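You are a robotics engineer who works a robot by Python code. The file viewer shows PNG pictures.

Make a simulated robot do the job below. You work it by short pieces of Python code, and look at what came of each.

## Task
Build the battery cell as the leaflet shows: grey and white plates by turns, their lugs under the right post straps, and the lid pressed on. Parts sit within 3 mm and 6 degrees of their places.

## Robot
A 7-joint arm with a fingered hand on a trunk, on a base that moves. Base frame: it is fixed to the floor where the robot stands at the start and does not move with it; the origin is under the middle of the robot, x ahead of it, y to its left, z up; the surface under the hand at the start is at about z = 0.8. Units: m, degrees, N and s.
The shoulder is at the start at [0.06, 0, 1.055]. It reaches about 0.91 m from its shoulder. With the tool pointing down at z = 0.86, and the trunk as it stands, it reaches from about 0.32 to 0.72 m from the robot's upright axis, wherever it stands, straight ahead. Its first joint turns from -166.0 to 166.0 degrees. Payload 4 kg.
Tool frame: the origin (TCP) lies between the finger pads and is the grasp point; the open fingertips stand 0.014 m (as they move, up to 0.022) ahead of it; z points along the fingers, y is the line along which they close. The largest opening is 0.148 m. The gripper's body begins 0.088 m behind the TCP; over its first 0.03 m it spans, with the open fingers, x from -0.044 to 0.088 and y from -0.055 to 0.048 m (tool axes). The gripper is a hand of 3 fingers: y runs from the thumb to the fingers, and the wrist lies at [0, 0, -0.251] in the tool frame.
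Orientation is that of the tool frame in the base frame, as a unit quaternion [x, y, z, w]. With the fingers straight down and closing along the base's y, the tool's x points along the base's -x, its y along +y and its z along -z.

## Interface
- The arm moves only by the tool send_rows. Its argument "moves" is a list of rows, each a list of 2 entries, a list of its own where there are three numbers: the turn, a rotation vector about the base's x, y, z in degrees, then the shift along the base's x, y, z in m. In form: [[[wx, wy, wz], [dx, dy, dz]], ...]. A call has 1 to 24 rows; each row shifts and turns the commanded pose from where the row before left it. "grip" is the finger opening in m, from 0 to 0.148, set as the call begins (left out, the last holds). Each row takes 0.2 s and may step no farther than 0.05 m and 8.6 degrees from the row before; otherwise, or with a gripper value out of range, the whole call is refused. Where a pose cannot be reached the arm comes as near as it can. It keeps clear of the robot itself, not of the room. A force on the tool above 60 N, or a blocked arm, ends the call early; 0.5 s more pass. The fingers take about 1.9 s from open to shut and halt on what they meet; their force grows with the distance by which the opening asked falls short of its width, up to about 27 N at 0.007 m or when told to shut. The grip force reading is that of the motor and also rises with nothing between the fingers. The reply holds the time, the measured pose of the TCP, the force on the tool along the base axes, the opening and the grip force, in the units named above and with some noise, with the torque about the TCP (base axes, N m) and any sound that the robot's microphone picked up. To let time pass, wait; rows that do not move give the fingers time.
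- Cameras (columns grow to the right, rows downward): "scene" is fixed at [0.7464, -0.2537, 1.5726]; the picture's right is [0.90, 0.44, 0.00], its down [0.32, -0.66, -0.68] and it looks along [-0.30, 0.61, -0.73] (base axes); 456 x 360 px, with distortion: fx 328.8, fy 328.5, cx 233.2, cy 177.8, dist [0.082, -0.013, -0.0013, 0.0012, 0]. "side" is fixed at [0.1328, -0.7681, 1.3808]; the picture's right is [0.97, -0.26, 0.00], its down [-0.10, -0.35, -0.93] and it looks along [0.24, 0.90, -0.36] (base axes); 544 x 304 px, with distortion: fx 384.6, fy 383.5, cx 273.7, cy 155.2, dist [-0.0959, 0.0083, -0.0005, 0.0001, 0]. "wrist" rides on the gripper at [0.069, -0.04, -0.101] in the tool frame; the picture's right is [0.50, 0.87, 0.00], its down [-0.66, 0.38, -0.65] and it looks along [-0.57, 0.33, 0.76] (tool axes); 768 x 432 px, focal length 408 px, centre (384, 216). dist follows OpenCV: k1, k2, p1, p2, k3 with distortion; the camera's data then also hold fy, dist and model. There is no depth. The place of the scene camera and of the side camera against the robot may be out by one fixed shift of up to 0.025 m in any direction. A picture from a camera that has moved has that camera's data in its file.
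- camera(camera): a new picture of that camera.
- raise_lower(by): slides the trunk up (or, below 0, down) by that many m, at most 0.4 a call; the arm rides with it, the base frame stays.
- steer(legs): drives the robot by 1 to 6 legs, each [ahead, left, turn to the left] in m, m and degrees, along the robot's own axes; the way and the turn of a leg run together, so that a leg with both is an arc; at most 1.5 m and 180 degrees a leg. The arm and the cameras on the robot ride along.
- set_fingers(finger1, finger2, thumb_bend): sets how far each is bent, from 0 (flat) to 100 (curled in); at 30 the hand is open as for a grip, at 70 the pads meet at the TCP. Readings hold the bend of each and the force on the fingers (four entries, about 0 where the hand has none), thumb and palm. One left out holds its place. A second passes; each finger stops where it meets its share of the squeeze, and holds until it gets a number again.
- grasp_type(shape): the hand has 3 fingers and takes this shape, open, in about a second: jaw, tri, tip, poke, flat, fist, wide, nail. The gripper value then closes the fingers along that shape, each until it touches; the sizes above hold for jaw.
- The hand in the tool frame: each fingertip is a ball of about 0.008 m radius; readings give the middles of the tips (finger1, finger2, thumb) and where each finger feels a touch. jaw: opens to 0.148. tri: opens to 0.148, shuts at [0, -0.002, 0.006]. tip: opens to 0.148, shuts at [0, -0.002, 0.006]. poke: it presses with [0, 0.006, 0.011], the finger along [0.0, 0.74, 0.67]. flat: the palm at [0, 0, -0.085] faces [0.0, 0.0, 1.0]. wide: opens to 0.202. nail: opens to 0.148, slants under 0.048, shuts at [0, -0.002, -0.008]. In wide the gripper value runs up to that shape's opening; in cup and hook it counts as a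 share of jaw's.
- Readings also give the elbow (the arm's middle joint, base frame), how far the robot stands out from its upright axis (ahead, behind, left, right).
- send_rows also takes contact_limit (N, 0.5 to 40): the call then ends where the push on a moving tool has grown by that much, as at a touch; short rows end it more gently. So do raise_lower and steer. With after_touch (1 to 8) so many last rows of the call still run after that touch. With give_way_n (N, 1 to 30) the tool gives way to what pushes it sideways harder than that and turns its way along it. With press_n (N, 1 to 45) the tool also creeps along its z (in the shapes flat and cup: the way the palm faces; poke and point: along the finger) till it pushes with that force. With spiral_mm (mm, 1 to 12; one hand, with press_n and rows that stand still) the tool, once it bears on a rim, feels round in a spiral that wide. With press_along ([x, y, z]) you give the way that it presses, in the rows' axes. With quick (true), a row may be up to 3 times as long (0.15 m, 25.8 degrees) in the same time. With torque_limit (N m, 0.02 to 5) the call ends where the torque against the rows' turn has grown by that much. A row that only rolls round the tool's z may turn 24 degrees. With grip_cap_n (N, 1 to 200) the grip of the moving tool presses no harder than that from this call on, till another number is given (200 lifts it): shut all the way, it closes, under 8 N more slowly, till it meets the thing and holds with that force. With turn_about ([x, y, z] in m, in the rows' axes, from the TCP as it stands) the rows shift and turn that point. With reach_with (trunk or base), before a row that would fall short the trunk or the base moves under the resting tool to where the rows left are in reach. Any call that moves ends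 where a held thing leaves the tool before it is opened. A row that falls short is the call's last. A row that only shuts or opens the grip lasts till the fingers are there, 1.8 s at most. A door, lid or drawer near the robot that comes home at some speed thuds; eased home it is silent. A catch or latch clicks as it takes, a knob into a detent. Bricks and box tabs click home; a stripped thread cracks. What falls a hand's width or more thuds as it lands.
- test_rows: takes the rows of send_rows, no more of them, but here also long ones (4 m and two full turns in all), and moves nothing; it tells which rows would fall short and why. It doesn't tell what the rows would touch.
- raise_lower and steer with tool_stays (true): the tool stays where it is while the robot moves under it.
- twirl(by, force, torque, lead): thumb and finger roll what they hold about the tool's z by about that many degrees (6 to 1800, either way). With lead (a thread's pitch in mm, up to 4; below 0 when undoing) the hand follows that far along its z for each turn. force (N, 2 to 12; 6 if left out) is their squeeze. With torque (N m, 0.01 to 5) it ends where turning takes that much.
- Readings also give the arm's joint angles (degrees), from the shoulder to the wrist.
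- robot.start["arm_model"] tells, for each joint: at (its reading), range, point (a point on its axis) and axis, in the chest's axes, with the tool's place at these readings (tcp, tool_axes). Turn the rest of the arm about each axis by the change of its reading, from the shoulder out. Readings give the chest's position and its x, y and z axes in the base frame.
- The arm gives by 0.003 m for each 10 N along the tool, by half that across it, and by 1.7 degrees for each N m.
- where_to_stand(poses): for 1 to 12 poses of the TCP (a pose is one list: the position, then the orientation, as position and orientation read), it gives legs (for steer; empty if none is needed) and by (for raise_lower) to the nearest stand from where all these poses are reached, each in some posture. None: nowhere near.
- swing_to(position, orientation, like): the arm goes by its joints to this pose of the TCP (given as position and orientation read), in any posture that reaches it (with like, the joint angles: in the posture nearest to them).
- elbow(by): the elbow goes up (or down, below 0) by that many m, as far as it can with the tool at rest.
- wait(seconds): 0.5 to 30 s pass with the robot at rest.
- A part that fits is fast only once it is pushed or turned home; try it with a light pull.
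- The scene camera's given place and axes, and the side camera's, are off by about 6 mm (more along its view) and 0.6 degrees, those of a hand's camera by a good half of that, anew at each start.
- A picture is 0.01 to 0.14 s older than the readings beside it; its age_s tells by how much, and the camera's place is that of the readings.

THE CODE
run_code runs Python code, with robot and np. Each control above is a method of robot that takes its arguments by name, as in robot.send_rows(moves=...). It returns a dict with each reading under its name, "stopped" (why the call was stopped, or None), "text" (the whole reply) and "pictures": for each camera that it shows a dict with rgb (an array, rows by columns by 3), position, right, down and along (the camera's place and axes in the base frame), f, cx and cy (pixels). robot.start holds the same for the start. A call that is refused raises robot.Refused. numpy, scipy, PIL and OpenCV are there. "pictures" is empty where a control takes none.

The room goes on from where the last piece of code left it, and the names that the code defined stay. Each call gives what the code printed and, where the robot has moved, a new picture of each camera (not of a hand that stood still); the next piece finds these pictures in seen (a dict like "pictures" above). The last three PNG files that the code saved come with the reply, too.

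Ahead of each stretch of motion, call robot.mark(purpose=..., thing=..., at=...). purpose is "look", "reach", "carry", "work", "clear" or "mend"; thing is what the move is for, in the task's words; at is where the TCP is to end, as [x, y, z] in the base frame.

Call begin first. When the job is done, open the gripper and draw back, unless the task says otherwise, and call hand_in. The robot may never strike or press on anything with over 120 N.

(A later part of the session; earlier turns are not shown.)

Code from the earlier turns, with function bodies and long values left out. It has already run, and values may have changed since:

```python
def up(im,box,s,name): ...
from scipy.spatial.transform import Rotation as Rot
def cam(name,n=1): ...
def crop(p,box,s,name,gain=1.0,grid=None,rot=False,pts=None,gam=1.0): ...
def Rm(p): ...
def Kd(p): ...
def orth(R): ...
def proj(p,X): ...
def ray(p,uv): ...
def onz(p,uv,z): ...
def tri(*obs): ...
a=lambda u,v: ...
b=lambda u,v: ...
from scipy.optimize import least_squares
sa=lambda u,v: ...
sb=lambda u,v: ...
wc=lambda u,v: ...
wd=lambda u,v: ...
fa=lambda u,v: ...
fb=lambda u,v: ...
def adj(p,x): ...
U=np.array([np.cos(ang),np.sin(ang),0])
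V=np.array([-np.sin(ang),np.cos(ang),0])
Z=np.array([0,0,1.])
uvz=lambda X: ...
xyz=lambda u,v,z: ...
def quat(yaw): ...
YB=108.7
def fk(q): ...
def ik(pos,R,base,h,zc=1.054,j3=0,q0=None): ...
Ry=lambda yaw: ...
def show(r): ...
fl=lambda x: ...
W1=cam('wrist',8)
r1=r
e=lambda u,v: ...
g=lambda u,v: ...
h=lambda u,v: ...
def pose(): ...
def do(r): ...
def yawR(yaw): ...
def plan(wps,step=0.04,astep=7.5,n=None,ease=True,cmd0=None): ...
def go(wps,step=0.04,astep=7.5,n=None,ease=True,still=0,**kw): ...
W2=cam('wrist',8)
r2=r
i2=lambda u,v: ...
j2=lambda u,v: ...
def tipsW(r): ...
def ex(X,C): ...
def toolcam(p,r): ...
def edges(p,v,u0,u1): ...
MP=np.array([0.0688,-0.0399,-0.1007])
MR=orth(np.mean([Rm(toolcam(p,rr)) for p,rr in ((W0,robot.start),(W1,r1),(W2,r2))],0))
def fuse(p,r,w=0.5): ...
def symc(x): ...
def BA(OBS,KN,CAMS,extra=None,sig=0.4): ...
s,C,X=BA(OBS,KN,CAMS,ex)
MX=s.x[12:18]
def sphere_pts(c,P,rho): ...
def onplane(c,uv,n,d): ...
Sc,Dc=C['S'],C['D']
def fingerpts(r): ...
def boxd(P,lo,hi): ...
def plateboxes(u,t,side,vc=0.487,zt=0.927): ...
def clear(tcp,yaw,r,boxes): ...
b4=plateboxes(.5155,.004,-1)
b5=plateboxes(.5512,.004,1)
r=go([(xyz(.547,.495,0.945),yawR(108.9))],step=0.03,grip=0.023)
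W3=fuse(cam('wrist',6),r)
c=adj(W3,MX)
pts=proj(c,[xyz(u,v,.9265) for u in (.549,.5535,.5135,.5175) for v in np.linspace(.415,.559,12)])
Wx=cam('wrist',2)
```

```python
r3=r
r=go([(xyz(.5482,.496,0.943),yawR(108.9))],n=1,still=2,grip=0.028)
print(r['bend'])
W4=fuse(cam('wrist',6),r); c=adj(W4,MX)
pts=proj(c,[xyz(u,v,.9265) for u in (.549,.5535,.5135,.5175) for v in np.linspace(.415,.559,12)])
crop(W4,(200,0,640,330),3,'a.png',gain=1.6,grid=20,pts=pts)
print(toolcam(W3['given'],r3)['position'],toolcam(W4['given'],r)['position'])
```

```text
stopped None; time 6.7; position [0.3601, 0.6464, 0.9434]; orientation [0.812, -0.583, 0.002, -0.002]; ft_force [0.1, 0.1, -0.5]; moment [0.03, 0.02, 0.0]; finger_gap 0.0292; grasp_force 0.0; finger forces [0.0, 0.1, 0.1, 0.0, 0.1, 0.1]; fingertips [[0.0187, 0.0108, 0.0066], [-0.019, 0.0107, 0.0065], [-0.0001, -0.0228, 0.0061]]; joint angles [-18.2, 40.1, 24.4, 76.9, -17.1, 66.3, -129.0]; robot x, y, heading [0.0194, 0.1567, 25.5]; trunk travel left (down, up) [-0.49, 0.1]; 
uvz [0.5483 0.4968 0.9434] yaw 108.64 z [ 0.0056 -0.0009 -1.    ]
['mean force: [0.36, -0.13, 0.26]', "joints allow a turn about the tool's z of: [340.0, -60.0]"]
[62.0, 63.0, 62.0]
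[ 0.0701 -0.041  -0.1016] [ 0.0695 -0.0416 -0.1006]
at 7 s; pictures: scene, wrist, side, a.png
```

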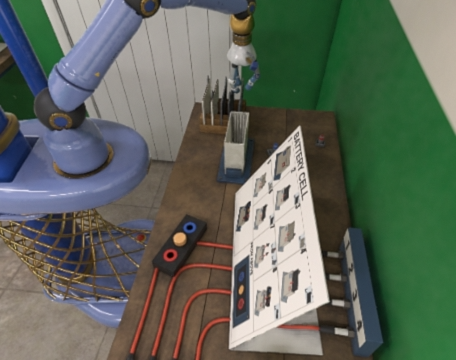

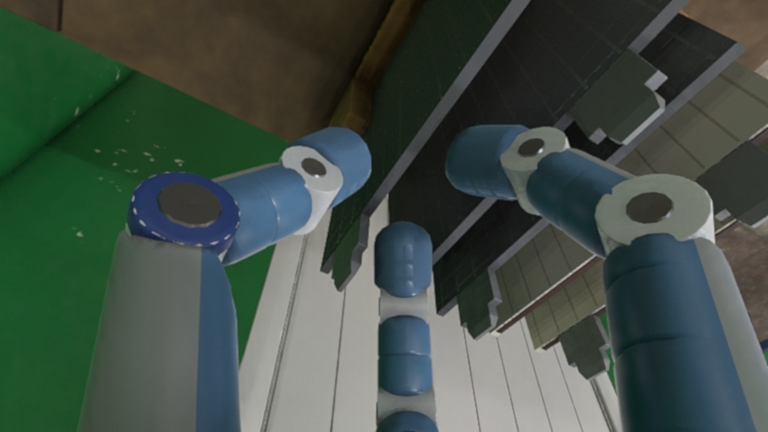

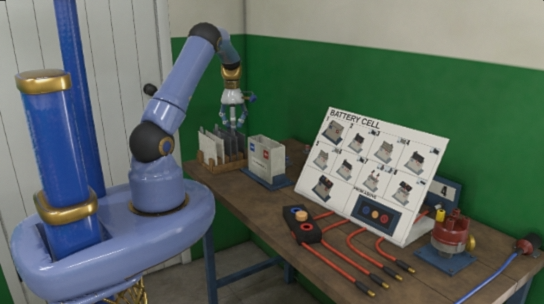

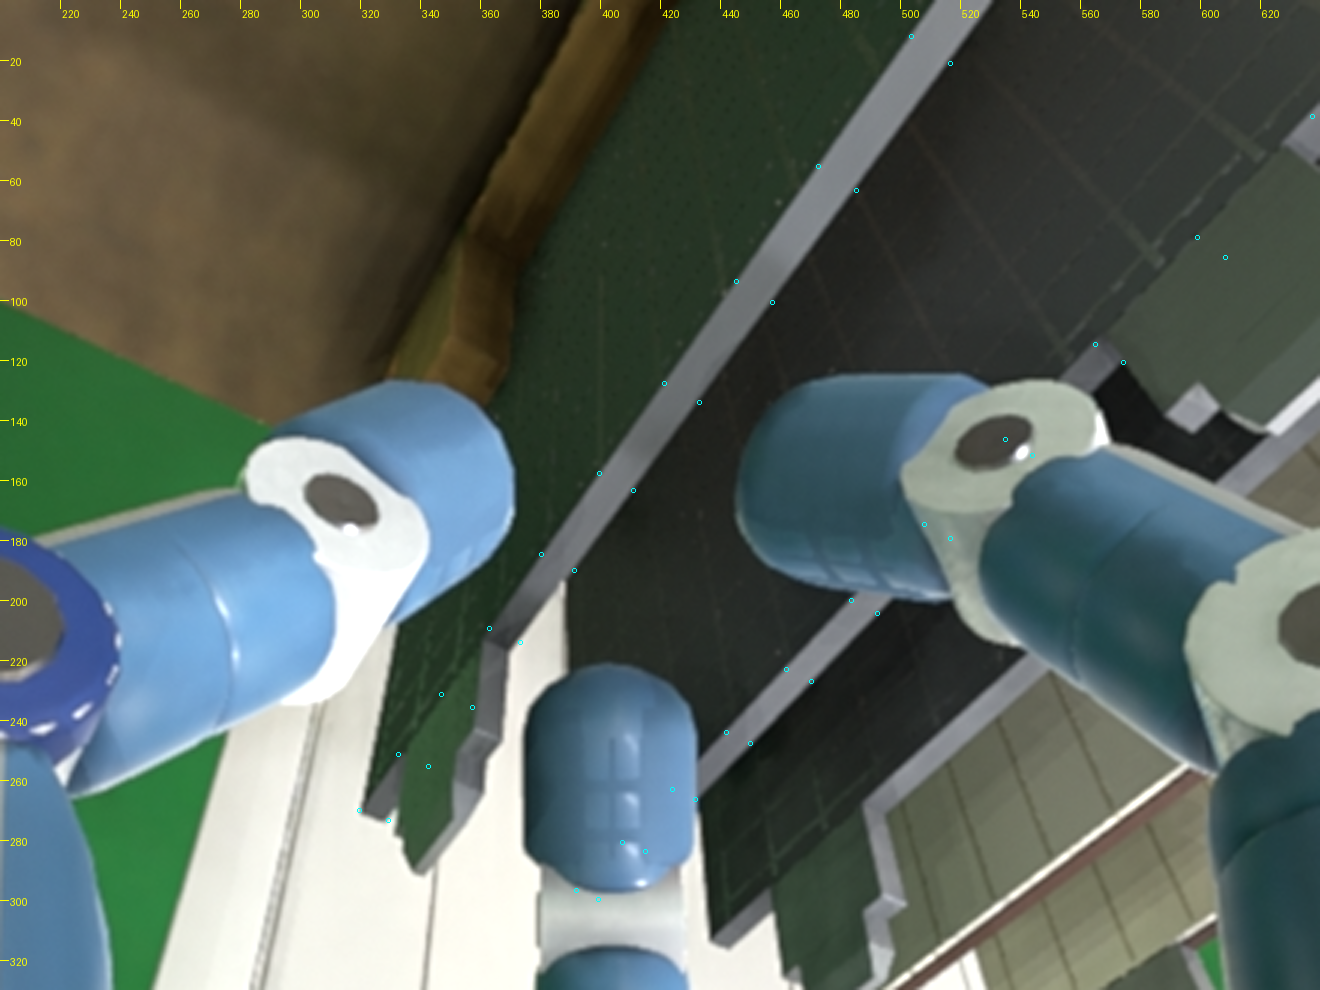

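```python
r4=r
tg=[(xyz(.542,.489,0.995),yawR(109.7)),(xyz(.547,.495,0.945),yawR(108.9)),(xyz(.5482,.496,0.943),yawR(108.9))]
rs=[r1,r2,r3,r4]; Ws=[W1,W2,W3['given'],W4['given']]
cp=np.array(r1['position']); cR=yawR(25.35)
for i in range(4):
    if i>0:
        cp=cp+tg[i-1][0]-np.array(rs[i-1]['position']); cR=tg[i-1][1]*Rot.from_quat(rs[i-1]['orientation']).inv()*cR
    Rr=Rot.from_quat(rs[i]['orientation']); Rc=Rot.from_matrix(orth(Rm(Ws[i])).T@MR)
    ax=np.array(rs[i]['chest axes']); p,Rf=fk(rs[i]['joint angles']); Rb=Rot.from_euler('z',25.35,degrees=True)
    pf=Rb.apply(p)+np.array([.021,.1537,1.0546]); Rf=Rb*Rot.from_matrix(Rf)
    d=lambda R:uvz(np.degrees((R*yawR(108.9 if i else 25.35).inv()).as_rotvec())).round(2)
    print('cmd',uvz(cp),d(cR),'| read',uvz(np.array(rs[i]['position'])),d(Rr),'| cam',uvz(Ws[i]['position']-Rc.apply(MP)),d(Rc),'| fk',uvz(pf),d(Rf))
```

```text
cmd [0.4155 0.2248 1.0961] [0. 0. 0.] | read [0.4155 0.2248 1.0961] [ 0.01  0.11 -0.06] | cam [0.4156 0.2245 1.0956] [-0.01  0.19  0.02] | fk [0.4151 0.2247 1.0964] [-0.04  0.02  0.02]
cmd [0.542 0.489 0.995] [ 0.11 -0.02  0.86] | read [0.5427 0.4895 0.9951] [-0.05 -0.32  0.73] | cam [0.5434 0.4887 0.9959] [-0.02 -0.28  0.59] | fk [0.5426 0.4878 0.996 ] [ 0.04 -0.3   0.78]
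cmd [0.5463 0.4945 0.9449] [0.17 0.29 0.13] | read [0.5461 0.4946 0.9455] [-0.11  0.35  0.32] | cam [0.5478 0.4935 0.9463] [-0.09  0.14  0.12] | fk [0.5452 0.4938 0.9453] [-0.12  0.3   0.3 ]
cmd [0.5484 0.4959 0.9424] [ 0.27 -0.05 -0.19] | read [0.5483 0.4968 0.9434] [-0.05 -0.32 -0.26] | cam [0.5498 0.4962 0.9435] [-0.02 -0.13 -0.29] | fk [0.5479 0.4957 0.9435] [ 0.06 -0.33 -0.24]
at 7 s; pictures: none, as the robot has not moved
```

```python
CMD={'p':cp.copy(),'R':cR}
def send(rows,**kw):
    r=robot.send_rows(moves=rows,**kw)
    if r['stopped']:
        CMD['p']=np.array(r['position']); CMD['R']=Rot.from_quat(r['orientation'])
    else:
        for w,d in rows:
            CMD['p']=CMD['p']+np.array(d); CMD['R']=Rot.from_rotvec(np.radians(w))*CMD['R']
    do(r); print('cmd',uvz(CMD['p']),'err mm',(uvz(np.array(r['position'])-CMD['p'])*1000).round(1),'deg',uvz(np.degrees((Rot.from_quat(r['orientation'])*CMD['R'].inv()).as_rotvec())).round(2),'bend',r['bend'])
    return r
def go(wps,step=0.04,astep=7.5,n=None,ease=True,still=0,**kw):
    rows=plan(wps,step,astep,n,ease,cmd0=(CMD['p'],CMD['R']))+[[[0,0,0],[0,0,0]]]*still
    return send(rows,**kw)
ZR=[[0,0,0],[0,0,0]]
r=go([(xyz(.5478,.4955,0.9237),yawR(108.9))],n=4,ease=False,contact_limit=3)
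if not r['stopped']:
    r=send([ZR],grip=0.0,grip_cap_n=20)
W5=fuse(cam('wrist',6),r)
crop(W5,(200,0,640,330),3,'a.png',gain=1.6,grid=20)
```

```text
stopped None; time 7.9; position [0.361, 0.6452, 0.9238]; orientation [0.812, -0.583, 0.001, -0.001]; ft_force [0.5, 0.8, -0.3]; moment [0.0, -0.04, -0.02]; finger_gap 0.0292; grasp_force 0.0; finger forces [0.1, 0.0, 0.1, 0.1, 0.0, 0.1]; fingertips [[0.0187, 0.0108, 0.0066], [-0.019, 0.0107, 0.0065], [-0.0001, -0.0228, 0.0061]]; joint angles [-18.2, 41.3, 24.1, 78.5, -17.7, 63.7, -128.5]; robot x, y, heading [0.0194, 0.1567, 25.5]; trunk travel left (down, up) [-0.49, 0.1]; 
uvz [0.5488 0.4954 0.9238] yaw 108.64 z [ 0.0028 -0.0005 -1.    ]
["joints allow a turn about the tool's z of: [340.0, -60.0]"]
cmd [0.5478 0.4955 0.9237] err mm [ 1.  -0.1  0.1] deg [-0.03 -0.16 -0.26] bend [62.0, 63.0, 62.0]
stopped None; time 9.4; position [0.3612, 0.6452, 0.9239]; orientation [0.812, -0.583, 0.002, -0.002]; ft_force [-0.1, 0.1, -1.0]; moment [-0.02, 0.03, 0.0]; finger_gap 0.0041; grasp_force 20.1; finger forces [4.2, 4.4, 0.1, 0.0, 5.2, 0.1]; fingertips [[0.0081, 0.0049, 0.0057], [-0.0058, 0.0041, 0.0067], [-0.0001, -0.0112, 0.0058]]; joint angles [-18.2, 41.3, 24.1, 78.5, -17.7, 63.7, -128.6]; robot x, y, heading [0.0194, 0.1567, 25.5]; trunk travel left (down, up) [-0.49, 0.1]; 
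uvz [0.549  0.4953 0.9239] yaw 108.64 z [ 0.0056 -0.0009 -1.    ]
['mean force: [-0.39, 0.0, -0.11]', 'touch: [[0.0051, 0.0008, 0.0055], [-0.0032, 0.0012, 0.0054], [0.0003, -0.005, 0.0058]]', "joints allow a turn about the tool's z of: [340.0, -60.0]"]
cmd [0.5478 0.4955 0.9237] err mm [ 1.2 -0.2  0.2] deg [-0.05 -0.32 -0.26] bend [70.0, 70.0, 68.0]
at 9 s; pictures: scene, wrist, side, a.png
```

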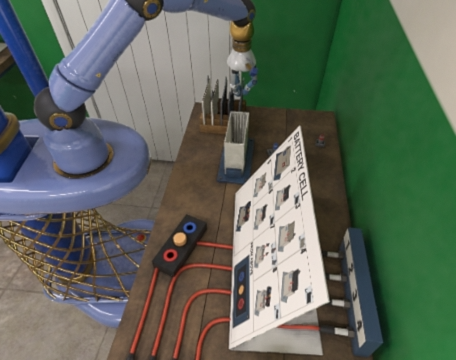

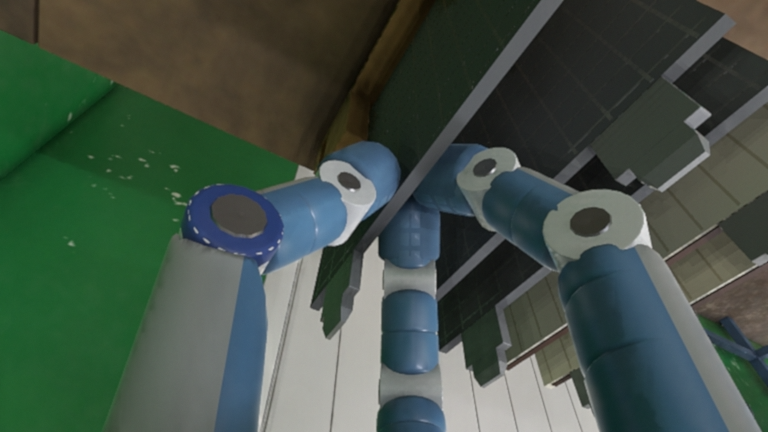

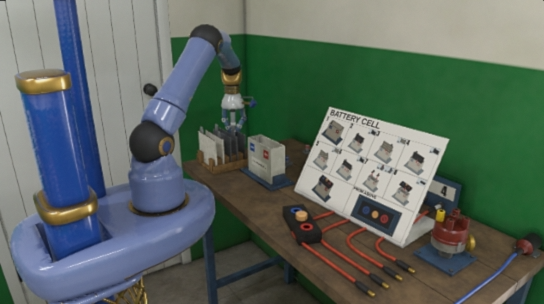

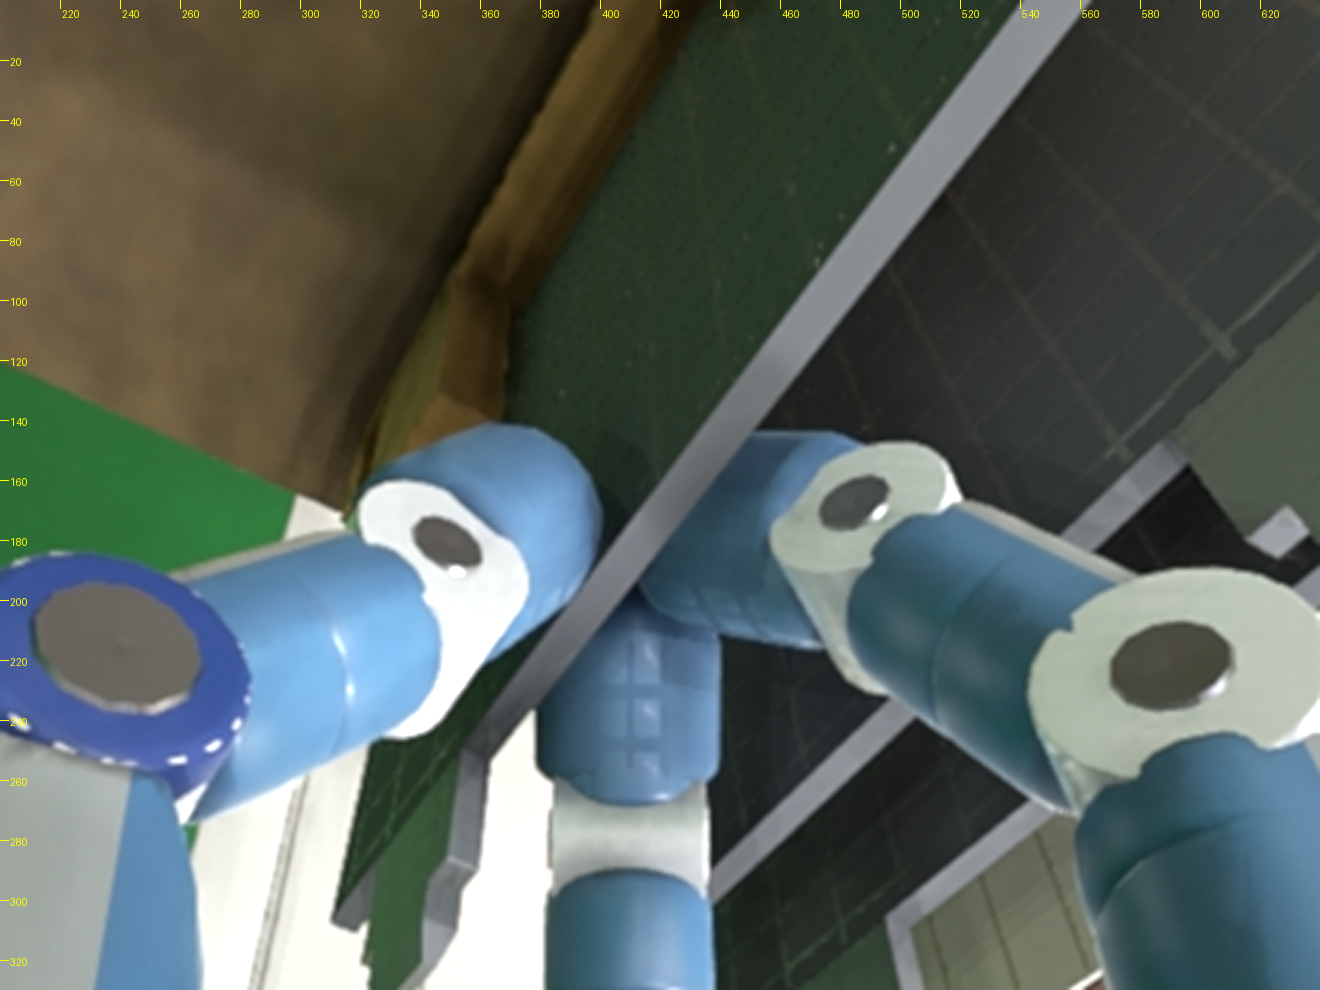

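```python
r5=r
robot.mark(purpose='carry',thing='grey plate',at=fl(xyz(.576,.289,.955)))
r=go([(CMD['p']+[0,0,.03],None)],n=4,still=2,grip_cap_n=200)
W6=fuse(cam('wrist',6),r)
crop(W6,(200,0,640,330),3,'a.png',gain=1.6,grid=20)
```

```text
stopped None; time 10.9; position [0.3619, 0.6447, 0.9526]; orientation [0.812, -0.583, 0.0, -0.002]; ft_force [0.0, 0.1, -2.9]; moment [0.04, 0.01, -0.02]; finger_gap 0.0042; grasp_force 27.1; finger forces [0.0, 0.1, 0.0, 0.0, 24.3, 0.0]; fingertips [[0.0051, 0.0035, 0.0034], [-0.0049, 0.0044, 0.0042], [-0.0002, -0.009, 0.0058]]; joint angles [-17.9, 39.4, 24.8, 76.2, -16.9, 67.7, -129.2]; robot x, y, heading [0.0194, 0.1567, 25.5]; trunk travel left (down, up) [-0.49, 0.1]; 
uvz [0.5495 0.4946 0.9526] yaw 108.64 z [ 0.0033  0.0023 -1.    ]
['mean force: [0.24, -0.12, -2.6]', 'touch: [-, -, [-0.0003, -0.0047, 0.0054]]', "joints allow a turn about the tool's z of: [340.0, -60.0]"]
cmd [0.5478 0.4955 0.9537] err mm [ 1.7 -0.9 -1.1] deg [ 0.13 -0.19 -0.26] bend [71.0, 71.0, 68.0]
at 11 s; pictures: scene, wrist, side, a.png
```

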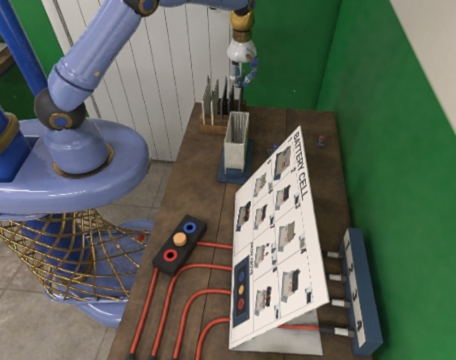

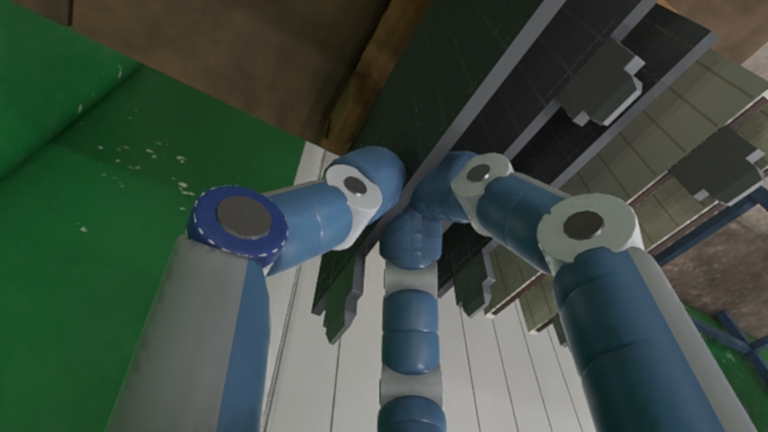

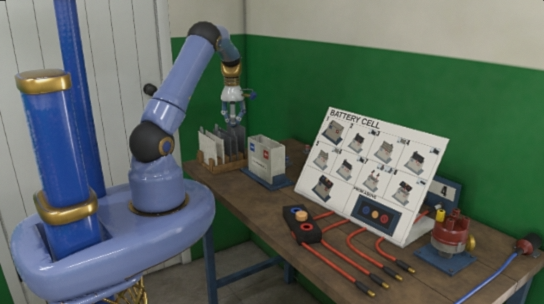

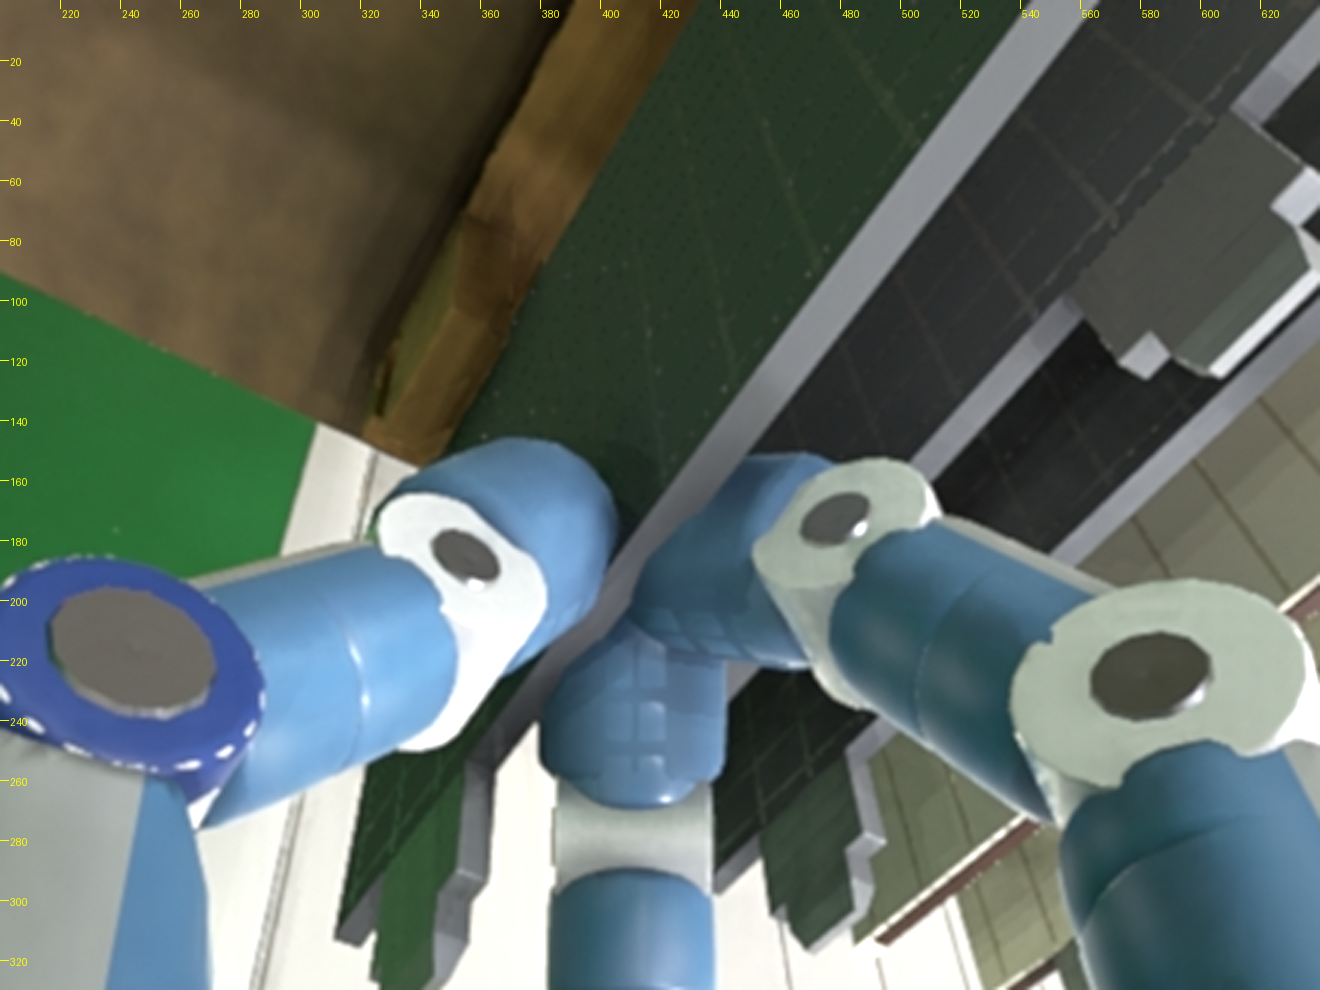

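```python
r6=r
wps=[(xyz(.548,.4955,1.02),None),(xyz(.552,.475,1.062),None),(xyz(.558,.43,1.075),None),(xyz(.575,.31,1.075),None),(xyz(.5752,.289,1.068),yawR(108.9))]
print(robot.test_rows(moves=plan(wps,step=0.028,cmd0=(CMD['p'],CMD['R'])))['text'])
r=go(wps,step=0.028,still=2)
W7=fuse(cam('wrist',8),r); S7=cam('scene',8); D7=cam('side',8); r7=r
crop(W7,(200,0,640,380),3,'a.png',gain=1.5,grid=20,gam=.8)
crop(S7,(205,50,285,160),10,'b.png',gain=1.3,grid=10)
crop(D7,(230,70,320,170),10,'c.png',gain=1.3,grid=10)
```

```text
every row is in reach
fingertips at the last pose, as now bent (base frame): [[0.45, 0.452, 1.064], [0.447, 0.461, 1.064], [0.461, 0.461, 1.063]]
stopped None; time 13.7; position [0.4531, 0.4577, 1.0673]; orientation [0.812, -0.583, 0.001, -0.002]; ft_force [0.4, -0.2, -2.7]; moment [0.01, 0.04, 0.01]; finger_gap 0.0043; grasp_force 27.1; finger forces [0.1, 0.0, 0.0, 0.1, 24.5, 0.0]; fingertips [[0.0051, 0.0035, 0.0034], [-0.0049, 0.0044, 0.0042], [-0.0002, -0.009, 0.0058]]; joint angles [7.6, 20.4, 24.8, 84.9, -8.6, 76.4, -155.5]; robot x, y, heading [0.0194, 0.1567, 25.5]; trunk travel left (down, up) [-0.49, 0.1]; 
uvz [0.5759 0.2883 1.0673] yaw 108.64 z [ 0.0044  0.0007 -1.    ]
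['mean force: [-0.12, -0.7, -2.83]', 'touch: [-, -, [0.0006, -0.0041, 0.0042]]', "joints allow a turn about the tool's z of: [360.0, -20.0]"]
cmd [0.5752 0.289  1.068 ] err mm [ 0.7 -0.7 -0.7] deg [ 0.04 -0.25 -0.26] bend [71.0, 71.0, 68.0]
at 14 s; pictures: scene, wrist, side, a.png, b.png, c.png
```

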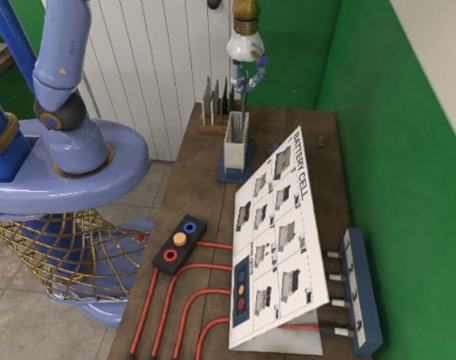

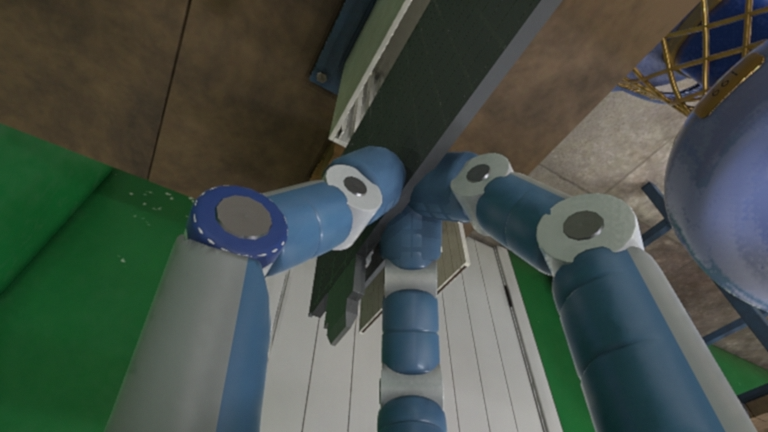

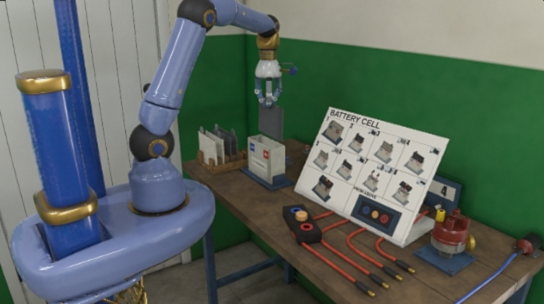

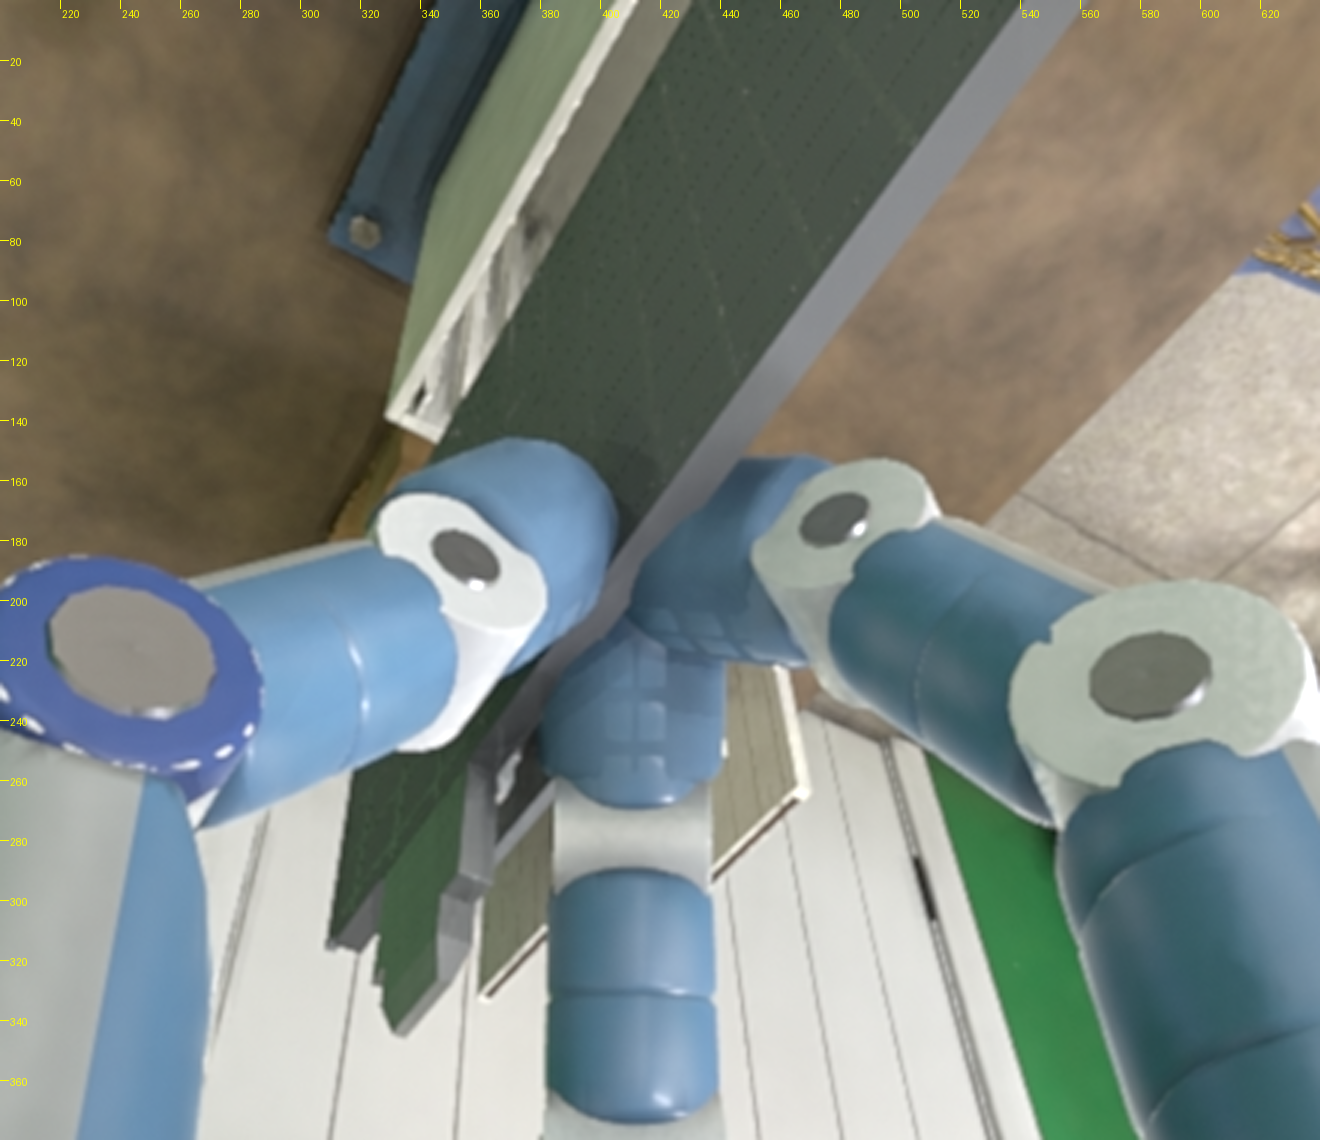

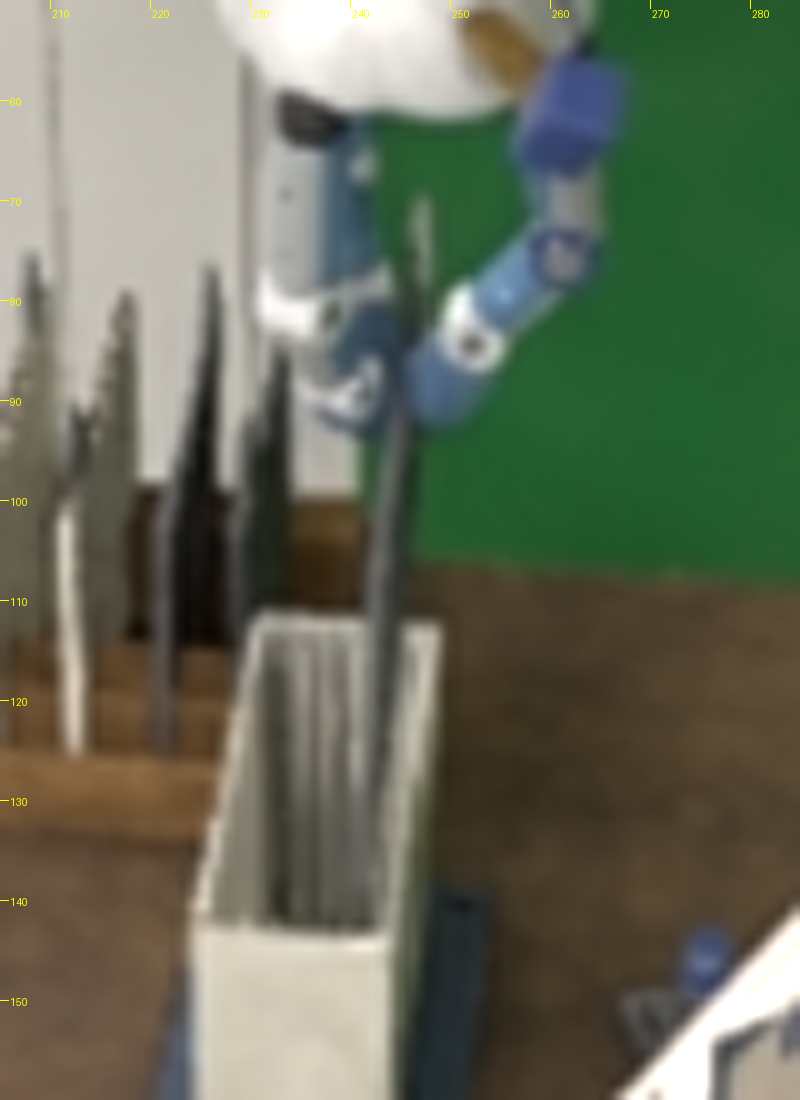

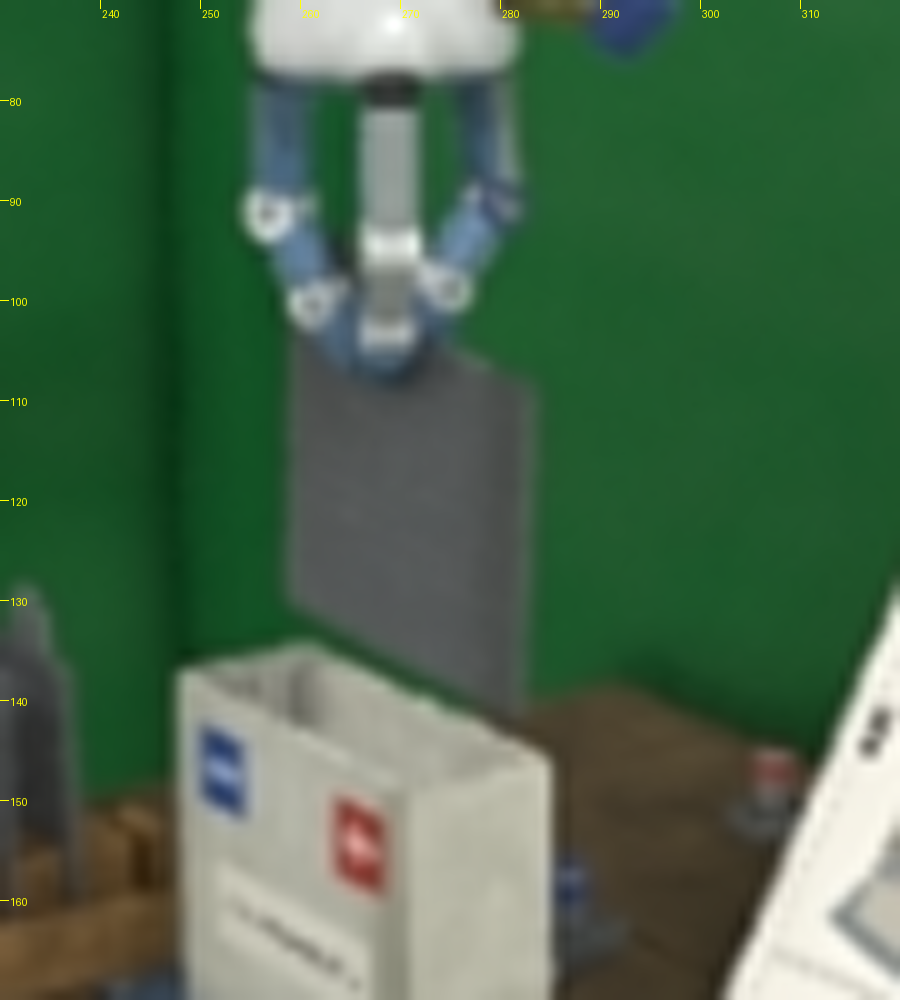

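```python
from scipy.ndimage import map_coordinates, gaussian_filter
def edgepts(p,a,b,n=15,w=3.0,sign=0,ch=None):
    """subpixel edge points near pixel segment a-b (continuous coords)"""
    im=p['f32']; a=np.array(a,float); b=np.array(b,float); t=(b-a)/np.linalg.norm(b-a); nn=np.array([-t[1],t[0]])
    ss=np.arange(-w,w+.01,.25); out=[]
    for f in np.linspace(0,1,n):
        c=a+f*(b-a); prof=0
        for dt in (-1.5,-.5,.5,1.5):
            Q=c+dt*t+ss[:,None]*nn
            prof=prof+np.stack([map_coordinates(im[...,k],[Q[:,1]-.5,Q[:,0]-.5],order=3,mode='nearest',prefilter=False) for k in range(3)],1)
        gr=np.gradient(prof,axis=0); gm=np.linalg.norm(gr,axis=1)
        if sign: gm=gm*(np.sign(gr.sum(1))==sign)
        i=np.argmax(gm)
        if i<2 or i>len(ss)-3: continue
        lo,hi=max(i-3,0),min(i+4,len(ss)); wt=np.maximum(gm[lo:hi]-0.6*gm[i],0)
        out.append(c+nn*(wt@ss[lo:hi]/wt.sum()))
    return np.array(out)
def lineres(c,A,B,pts):
    a,b=proj(c,[A,B]); t=(b-a)/np.linalg.norm(b-a); return (pts-a)@np.array([-t[1],t[0]])
k3=lambda u,v:(200+u/3,v/3)
E7=dict(bot=edgepts(W7,k3(688,8),k3(450,422)),far=edgepts(W7,k3(351,785),k3(331,930),n=8),tb=edgepts(W7,k3(1006,8),k3(650,517)),tf=edgepts(W7,k3(1072,8),k3(752,442)),
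        ro=edgepts(W7,k3(607,8),k3(395,398),w=2.5),ri=edgepts(W7,k3(636,8),k3(530,200),w=2),re=edgepts(W7,k3(392,420),k3(432,441),n=5,w=2.5))
crop(W7,(300,0,460,170),8,'a.png',gain=1.3,grid=10,pts=np.vstack(list(E7.values())))
crop(W7,(290,230,400,360),8,'b.png',gain=1.3,grid=10,pts=np.vstack(list(E7.values())))
c7=adj(W7,MX)
for k in ('ro','ri','re'): print(k,[uvz(onz(c7,q,.9392)) for q in E7[k][[0,-1]]])
for q in [(525,715),(540,385),(288,600)]: print(uvz(onplane(Dc,(230+q[0]/10,70+q[1]/10),U,.579)))
for q in [(281,733),(300,785),(270,828),(235,878),(205,925),(175,968),(145,1008),(73,1020)]: print('rib',uvz(onz(C['W1'],e(*q),.937)))
```

```text
ro [array([0.5874, 0.2648, 0.9392]), array([0.5873, 0.3506, 0.9392])]
ri [array([0.5841, 0.2624, 0.9392]), array([0.5841, 0.3   , 0.9392])]
re [array([0.5856, 0.3559, 0.9392]), array([0.576 , 0.3561, 0.9392])]
[0.579  0.2114 0.9544]
[0.579  0.2054 1.0688]
[0.579  0.3614 0.9554]
rib [0.531  0.2065 0.937 ]
rib [0.5364 0.2119 0.937 ]
rib [0.5445 0.2119 0.937 ]
rib [0.5542 0.2119 0.937 ]
rib [0.5634 0.2122 0.937 ]
rib [0.5722 0.2121 0.937 ]
rib [0.5809 0.2119 0.937 ]
rib [0.5886 0.205  0.937 ]
at 14 s; pictures: a.png, b.png
```

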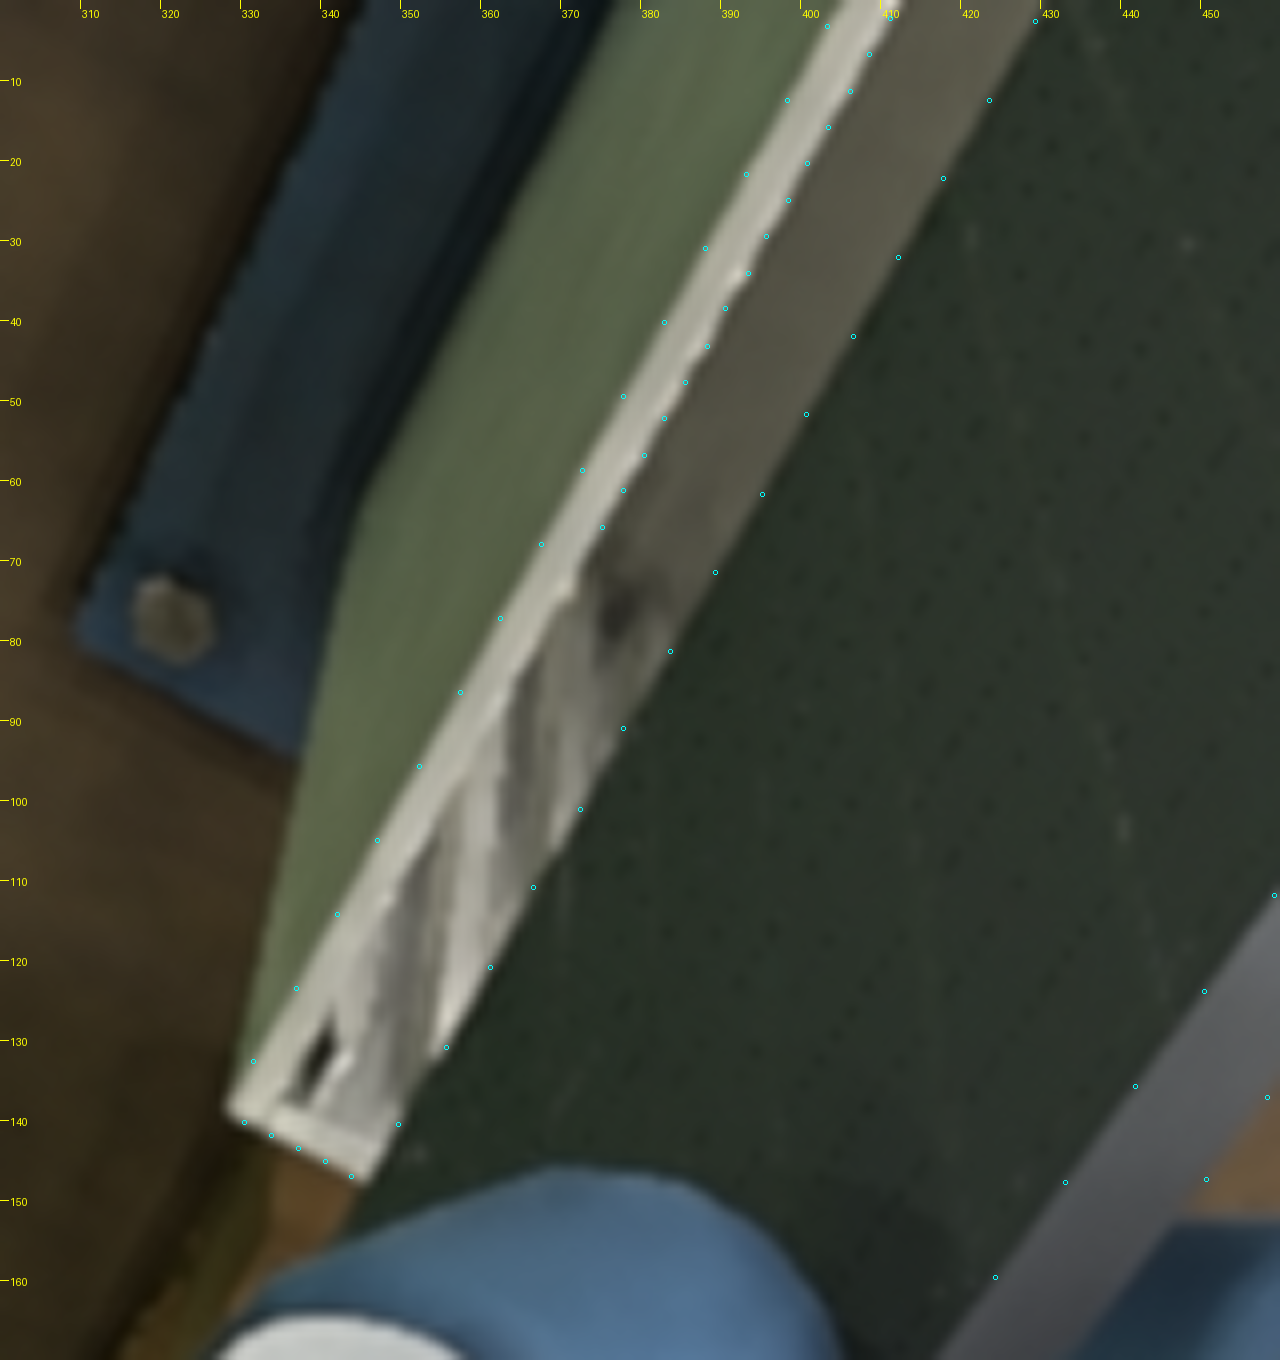

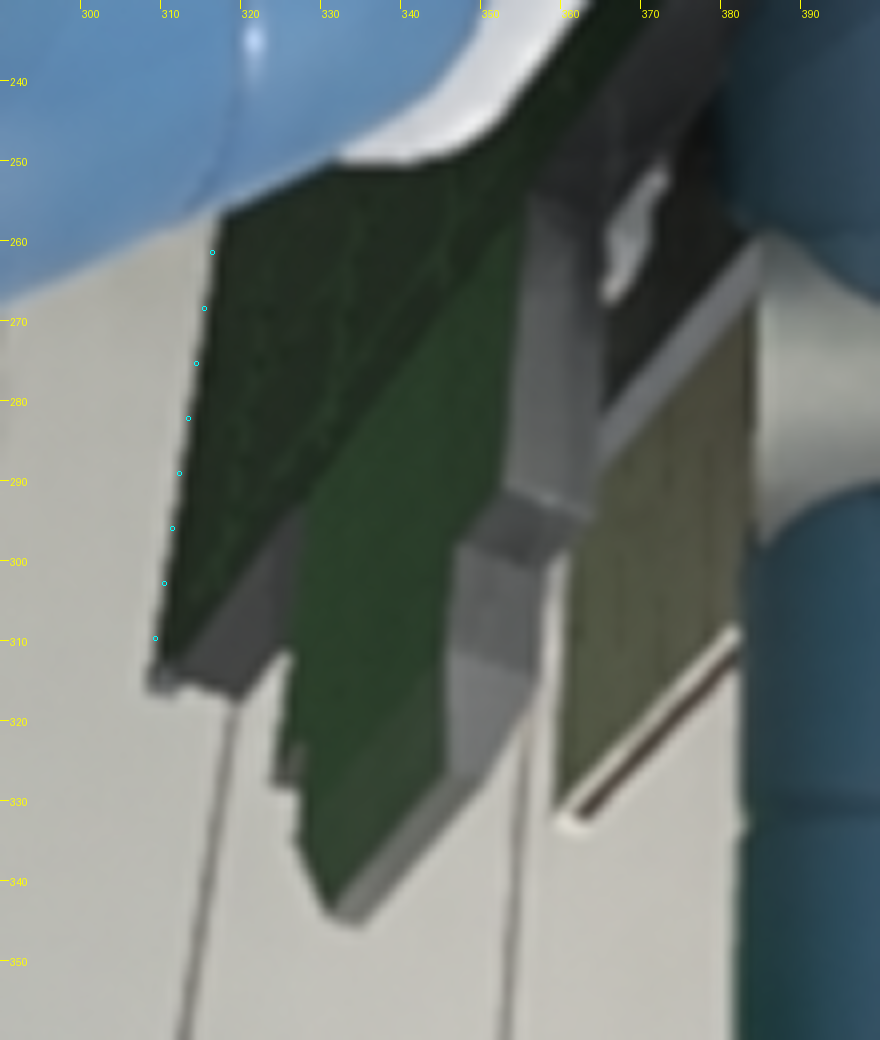

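```python
PH=0.114; PL=0.144
def platefit(c,E,side,t,ztop,H=PH,L=PL,pri=None,verbose=True):
    """c: camera in base frame. side=+1: camera at the back (+u) & -v end (turn B), -1: turn A. Returns pose in uvz."""
    B=np.array([U,V,Z]).T
    def pts(x):
        R=B@Rot.from_rotvec(np.radians(x[3:6])).as_matrix(); o=xyz(*x[:3])
        return lambda a,b,z:o+R@np.array([side*a,side*b,z])
    def f(x):
        P=pts(x); tt=x[6]; r=[]
        seg=dict(bot=(P(tt/2,-.03,-H),P(tt/2,.07,-H)),far=(P(tt/2,L/2,0),P(tt/2,L/2,-H)),tb=(P(tt/2,-.03,0),P(tt/2,.07,0)),tf=(P(-tt/2,-.03,0),P(-tt/2,.07,0)))
        for k in seg:
            if k in E and len(E[k]): r+=list(lineres(c,*seg[k],E[k])/0.3/np.sqrt(len(E[k])/3))
        for (a_,b_,z_),uv in E.get('pts',[]): r+=list((proj(c,P(a_*tt/2,b_,z_))[0]-uv)/0.6)
        r+=[(x[2]-ztop)/.001,(tt-t)/.0004,x[3]/3,x[4]/3,x[5]/3]
        return np.array(r)
    p=uvz(np.array(c['r']['position']))
    s=least_squares(f,np.r_[p[0],p[1],ztop,0,0,0,t],x_scale=[.001]*3+[1]*3+[.001],loss='soft_l1')
    P=pts(s.x)
    if verbose:
        print('top mid',s.x[:3],'rot u,v,z',s.x[3:6],'t',s.x[6],'rms',np.sqrt(np.mean(s.fun**2)))
        print(' bottom corners',uvz(P(0,-side*L/2,-H)),uvz(P(0,side*L/2,-H)))
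    return s.x,P
b8=lambda u,v:(290+u/8,230+v/8)
E7['pts']=[((1,PL/2,0),b8(151,680)),((-1,PL/2,0),b8(238,704)),((1,.034,0),b8(528,190)),((1,.034,.015),b8(500,485)),((1,.056,.015),b8(270,783))]
x7,P7=platefit(c7,E7,1,.0042,1.0673+.0025)
print([np.round(proj(c7,P7(a_*x7[6]/2,b_,z_))[0]-uv,1) for (a_,b_,z_),uv in E7['pts']])
cor=np.array([P7(0,b_,z_) for b_ in(-PL/2,PL/2) for z_ in (0,-PH)])
crop(D7,(230,70,320,170),10,'c.png',gain=1.3,grid=10,pts=np.vstack([proj(Dc,cor),proj(Dc,[X[n] for n in ('cFL','cBL','cFR','cBR')])]))
crop(S7,(205,50,285,160),10,'b.png',gain=1.3,grid=10,pts=np.vstack([proj(Sc,cor),proj(Sc,[X[n] for n in ('cFL','cBL','cFR','cBR')])]))
```

```text
top mid [0.5783 0.2797 1.0698] rot u,v,z [ 3.6692  0.6775 -0.5201] t 0.004212964227214443 rms 1.3509553542302912
 bottom corners [0.5763 0.2152 0.9514] [0.5777 0.3589 0.9606]
[array([-0.6,  2.3]), array([-1.5,  2.7]), array([-1.3,  0.3]), array([ 0.1, -3.3]), array([-1.9, -1.4])]
at 14 s; pictures: c.png, b.png
```

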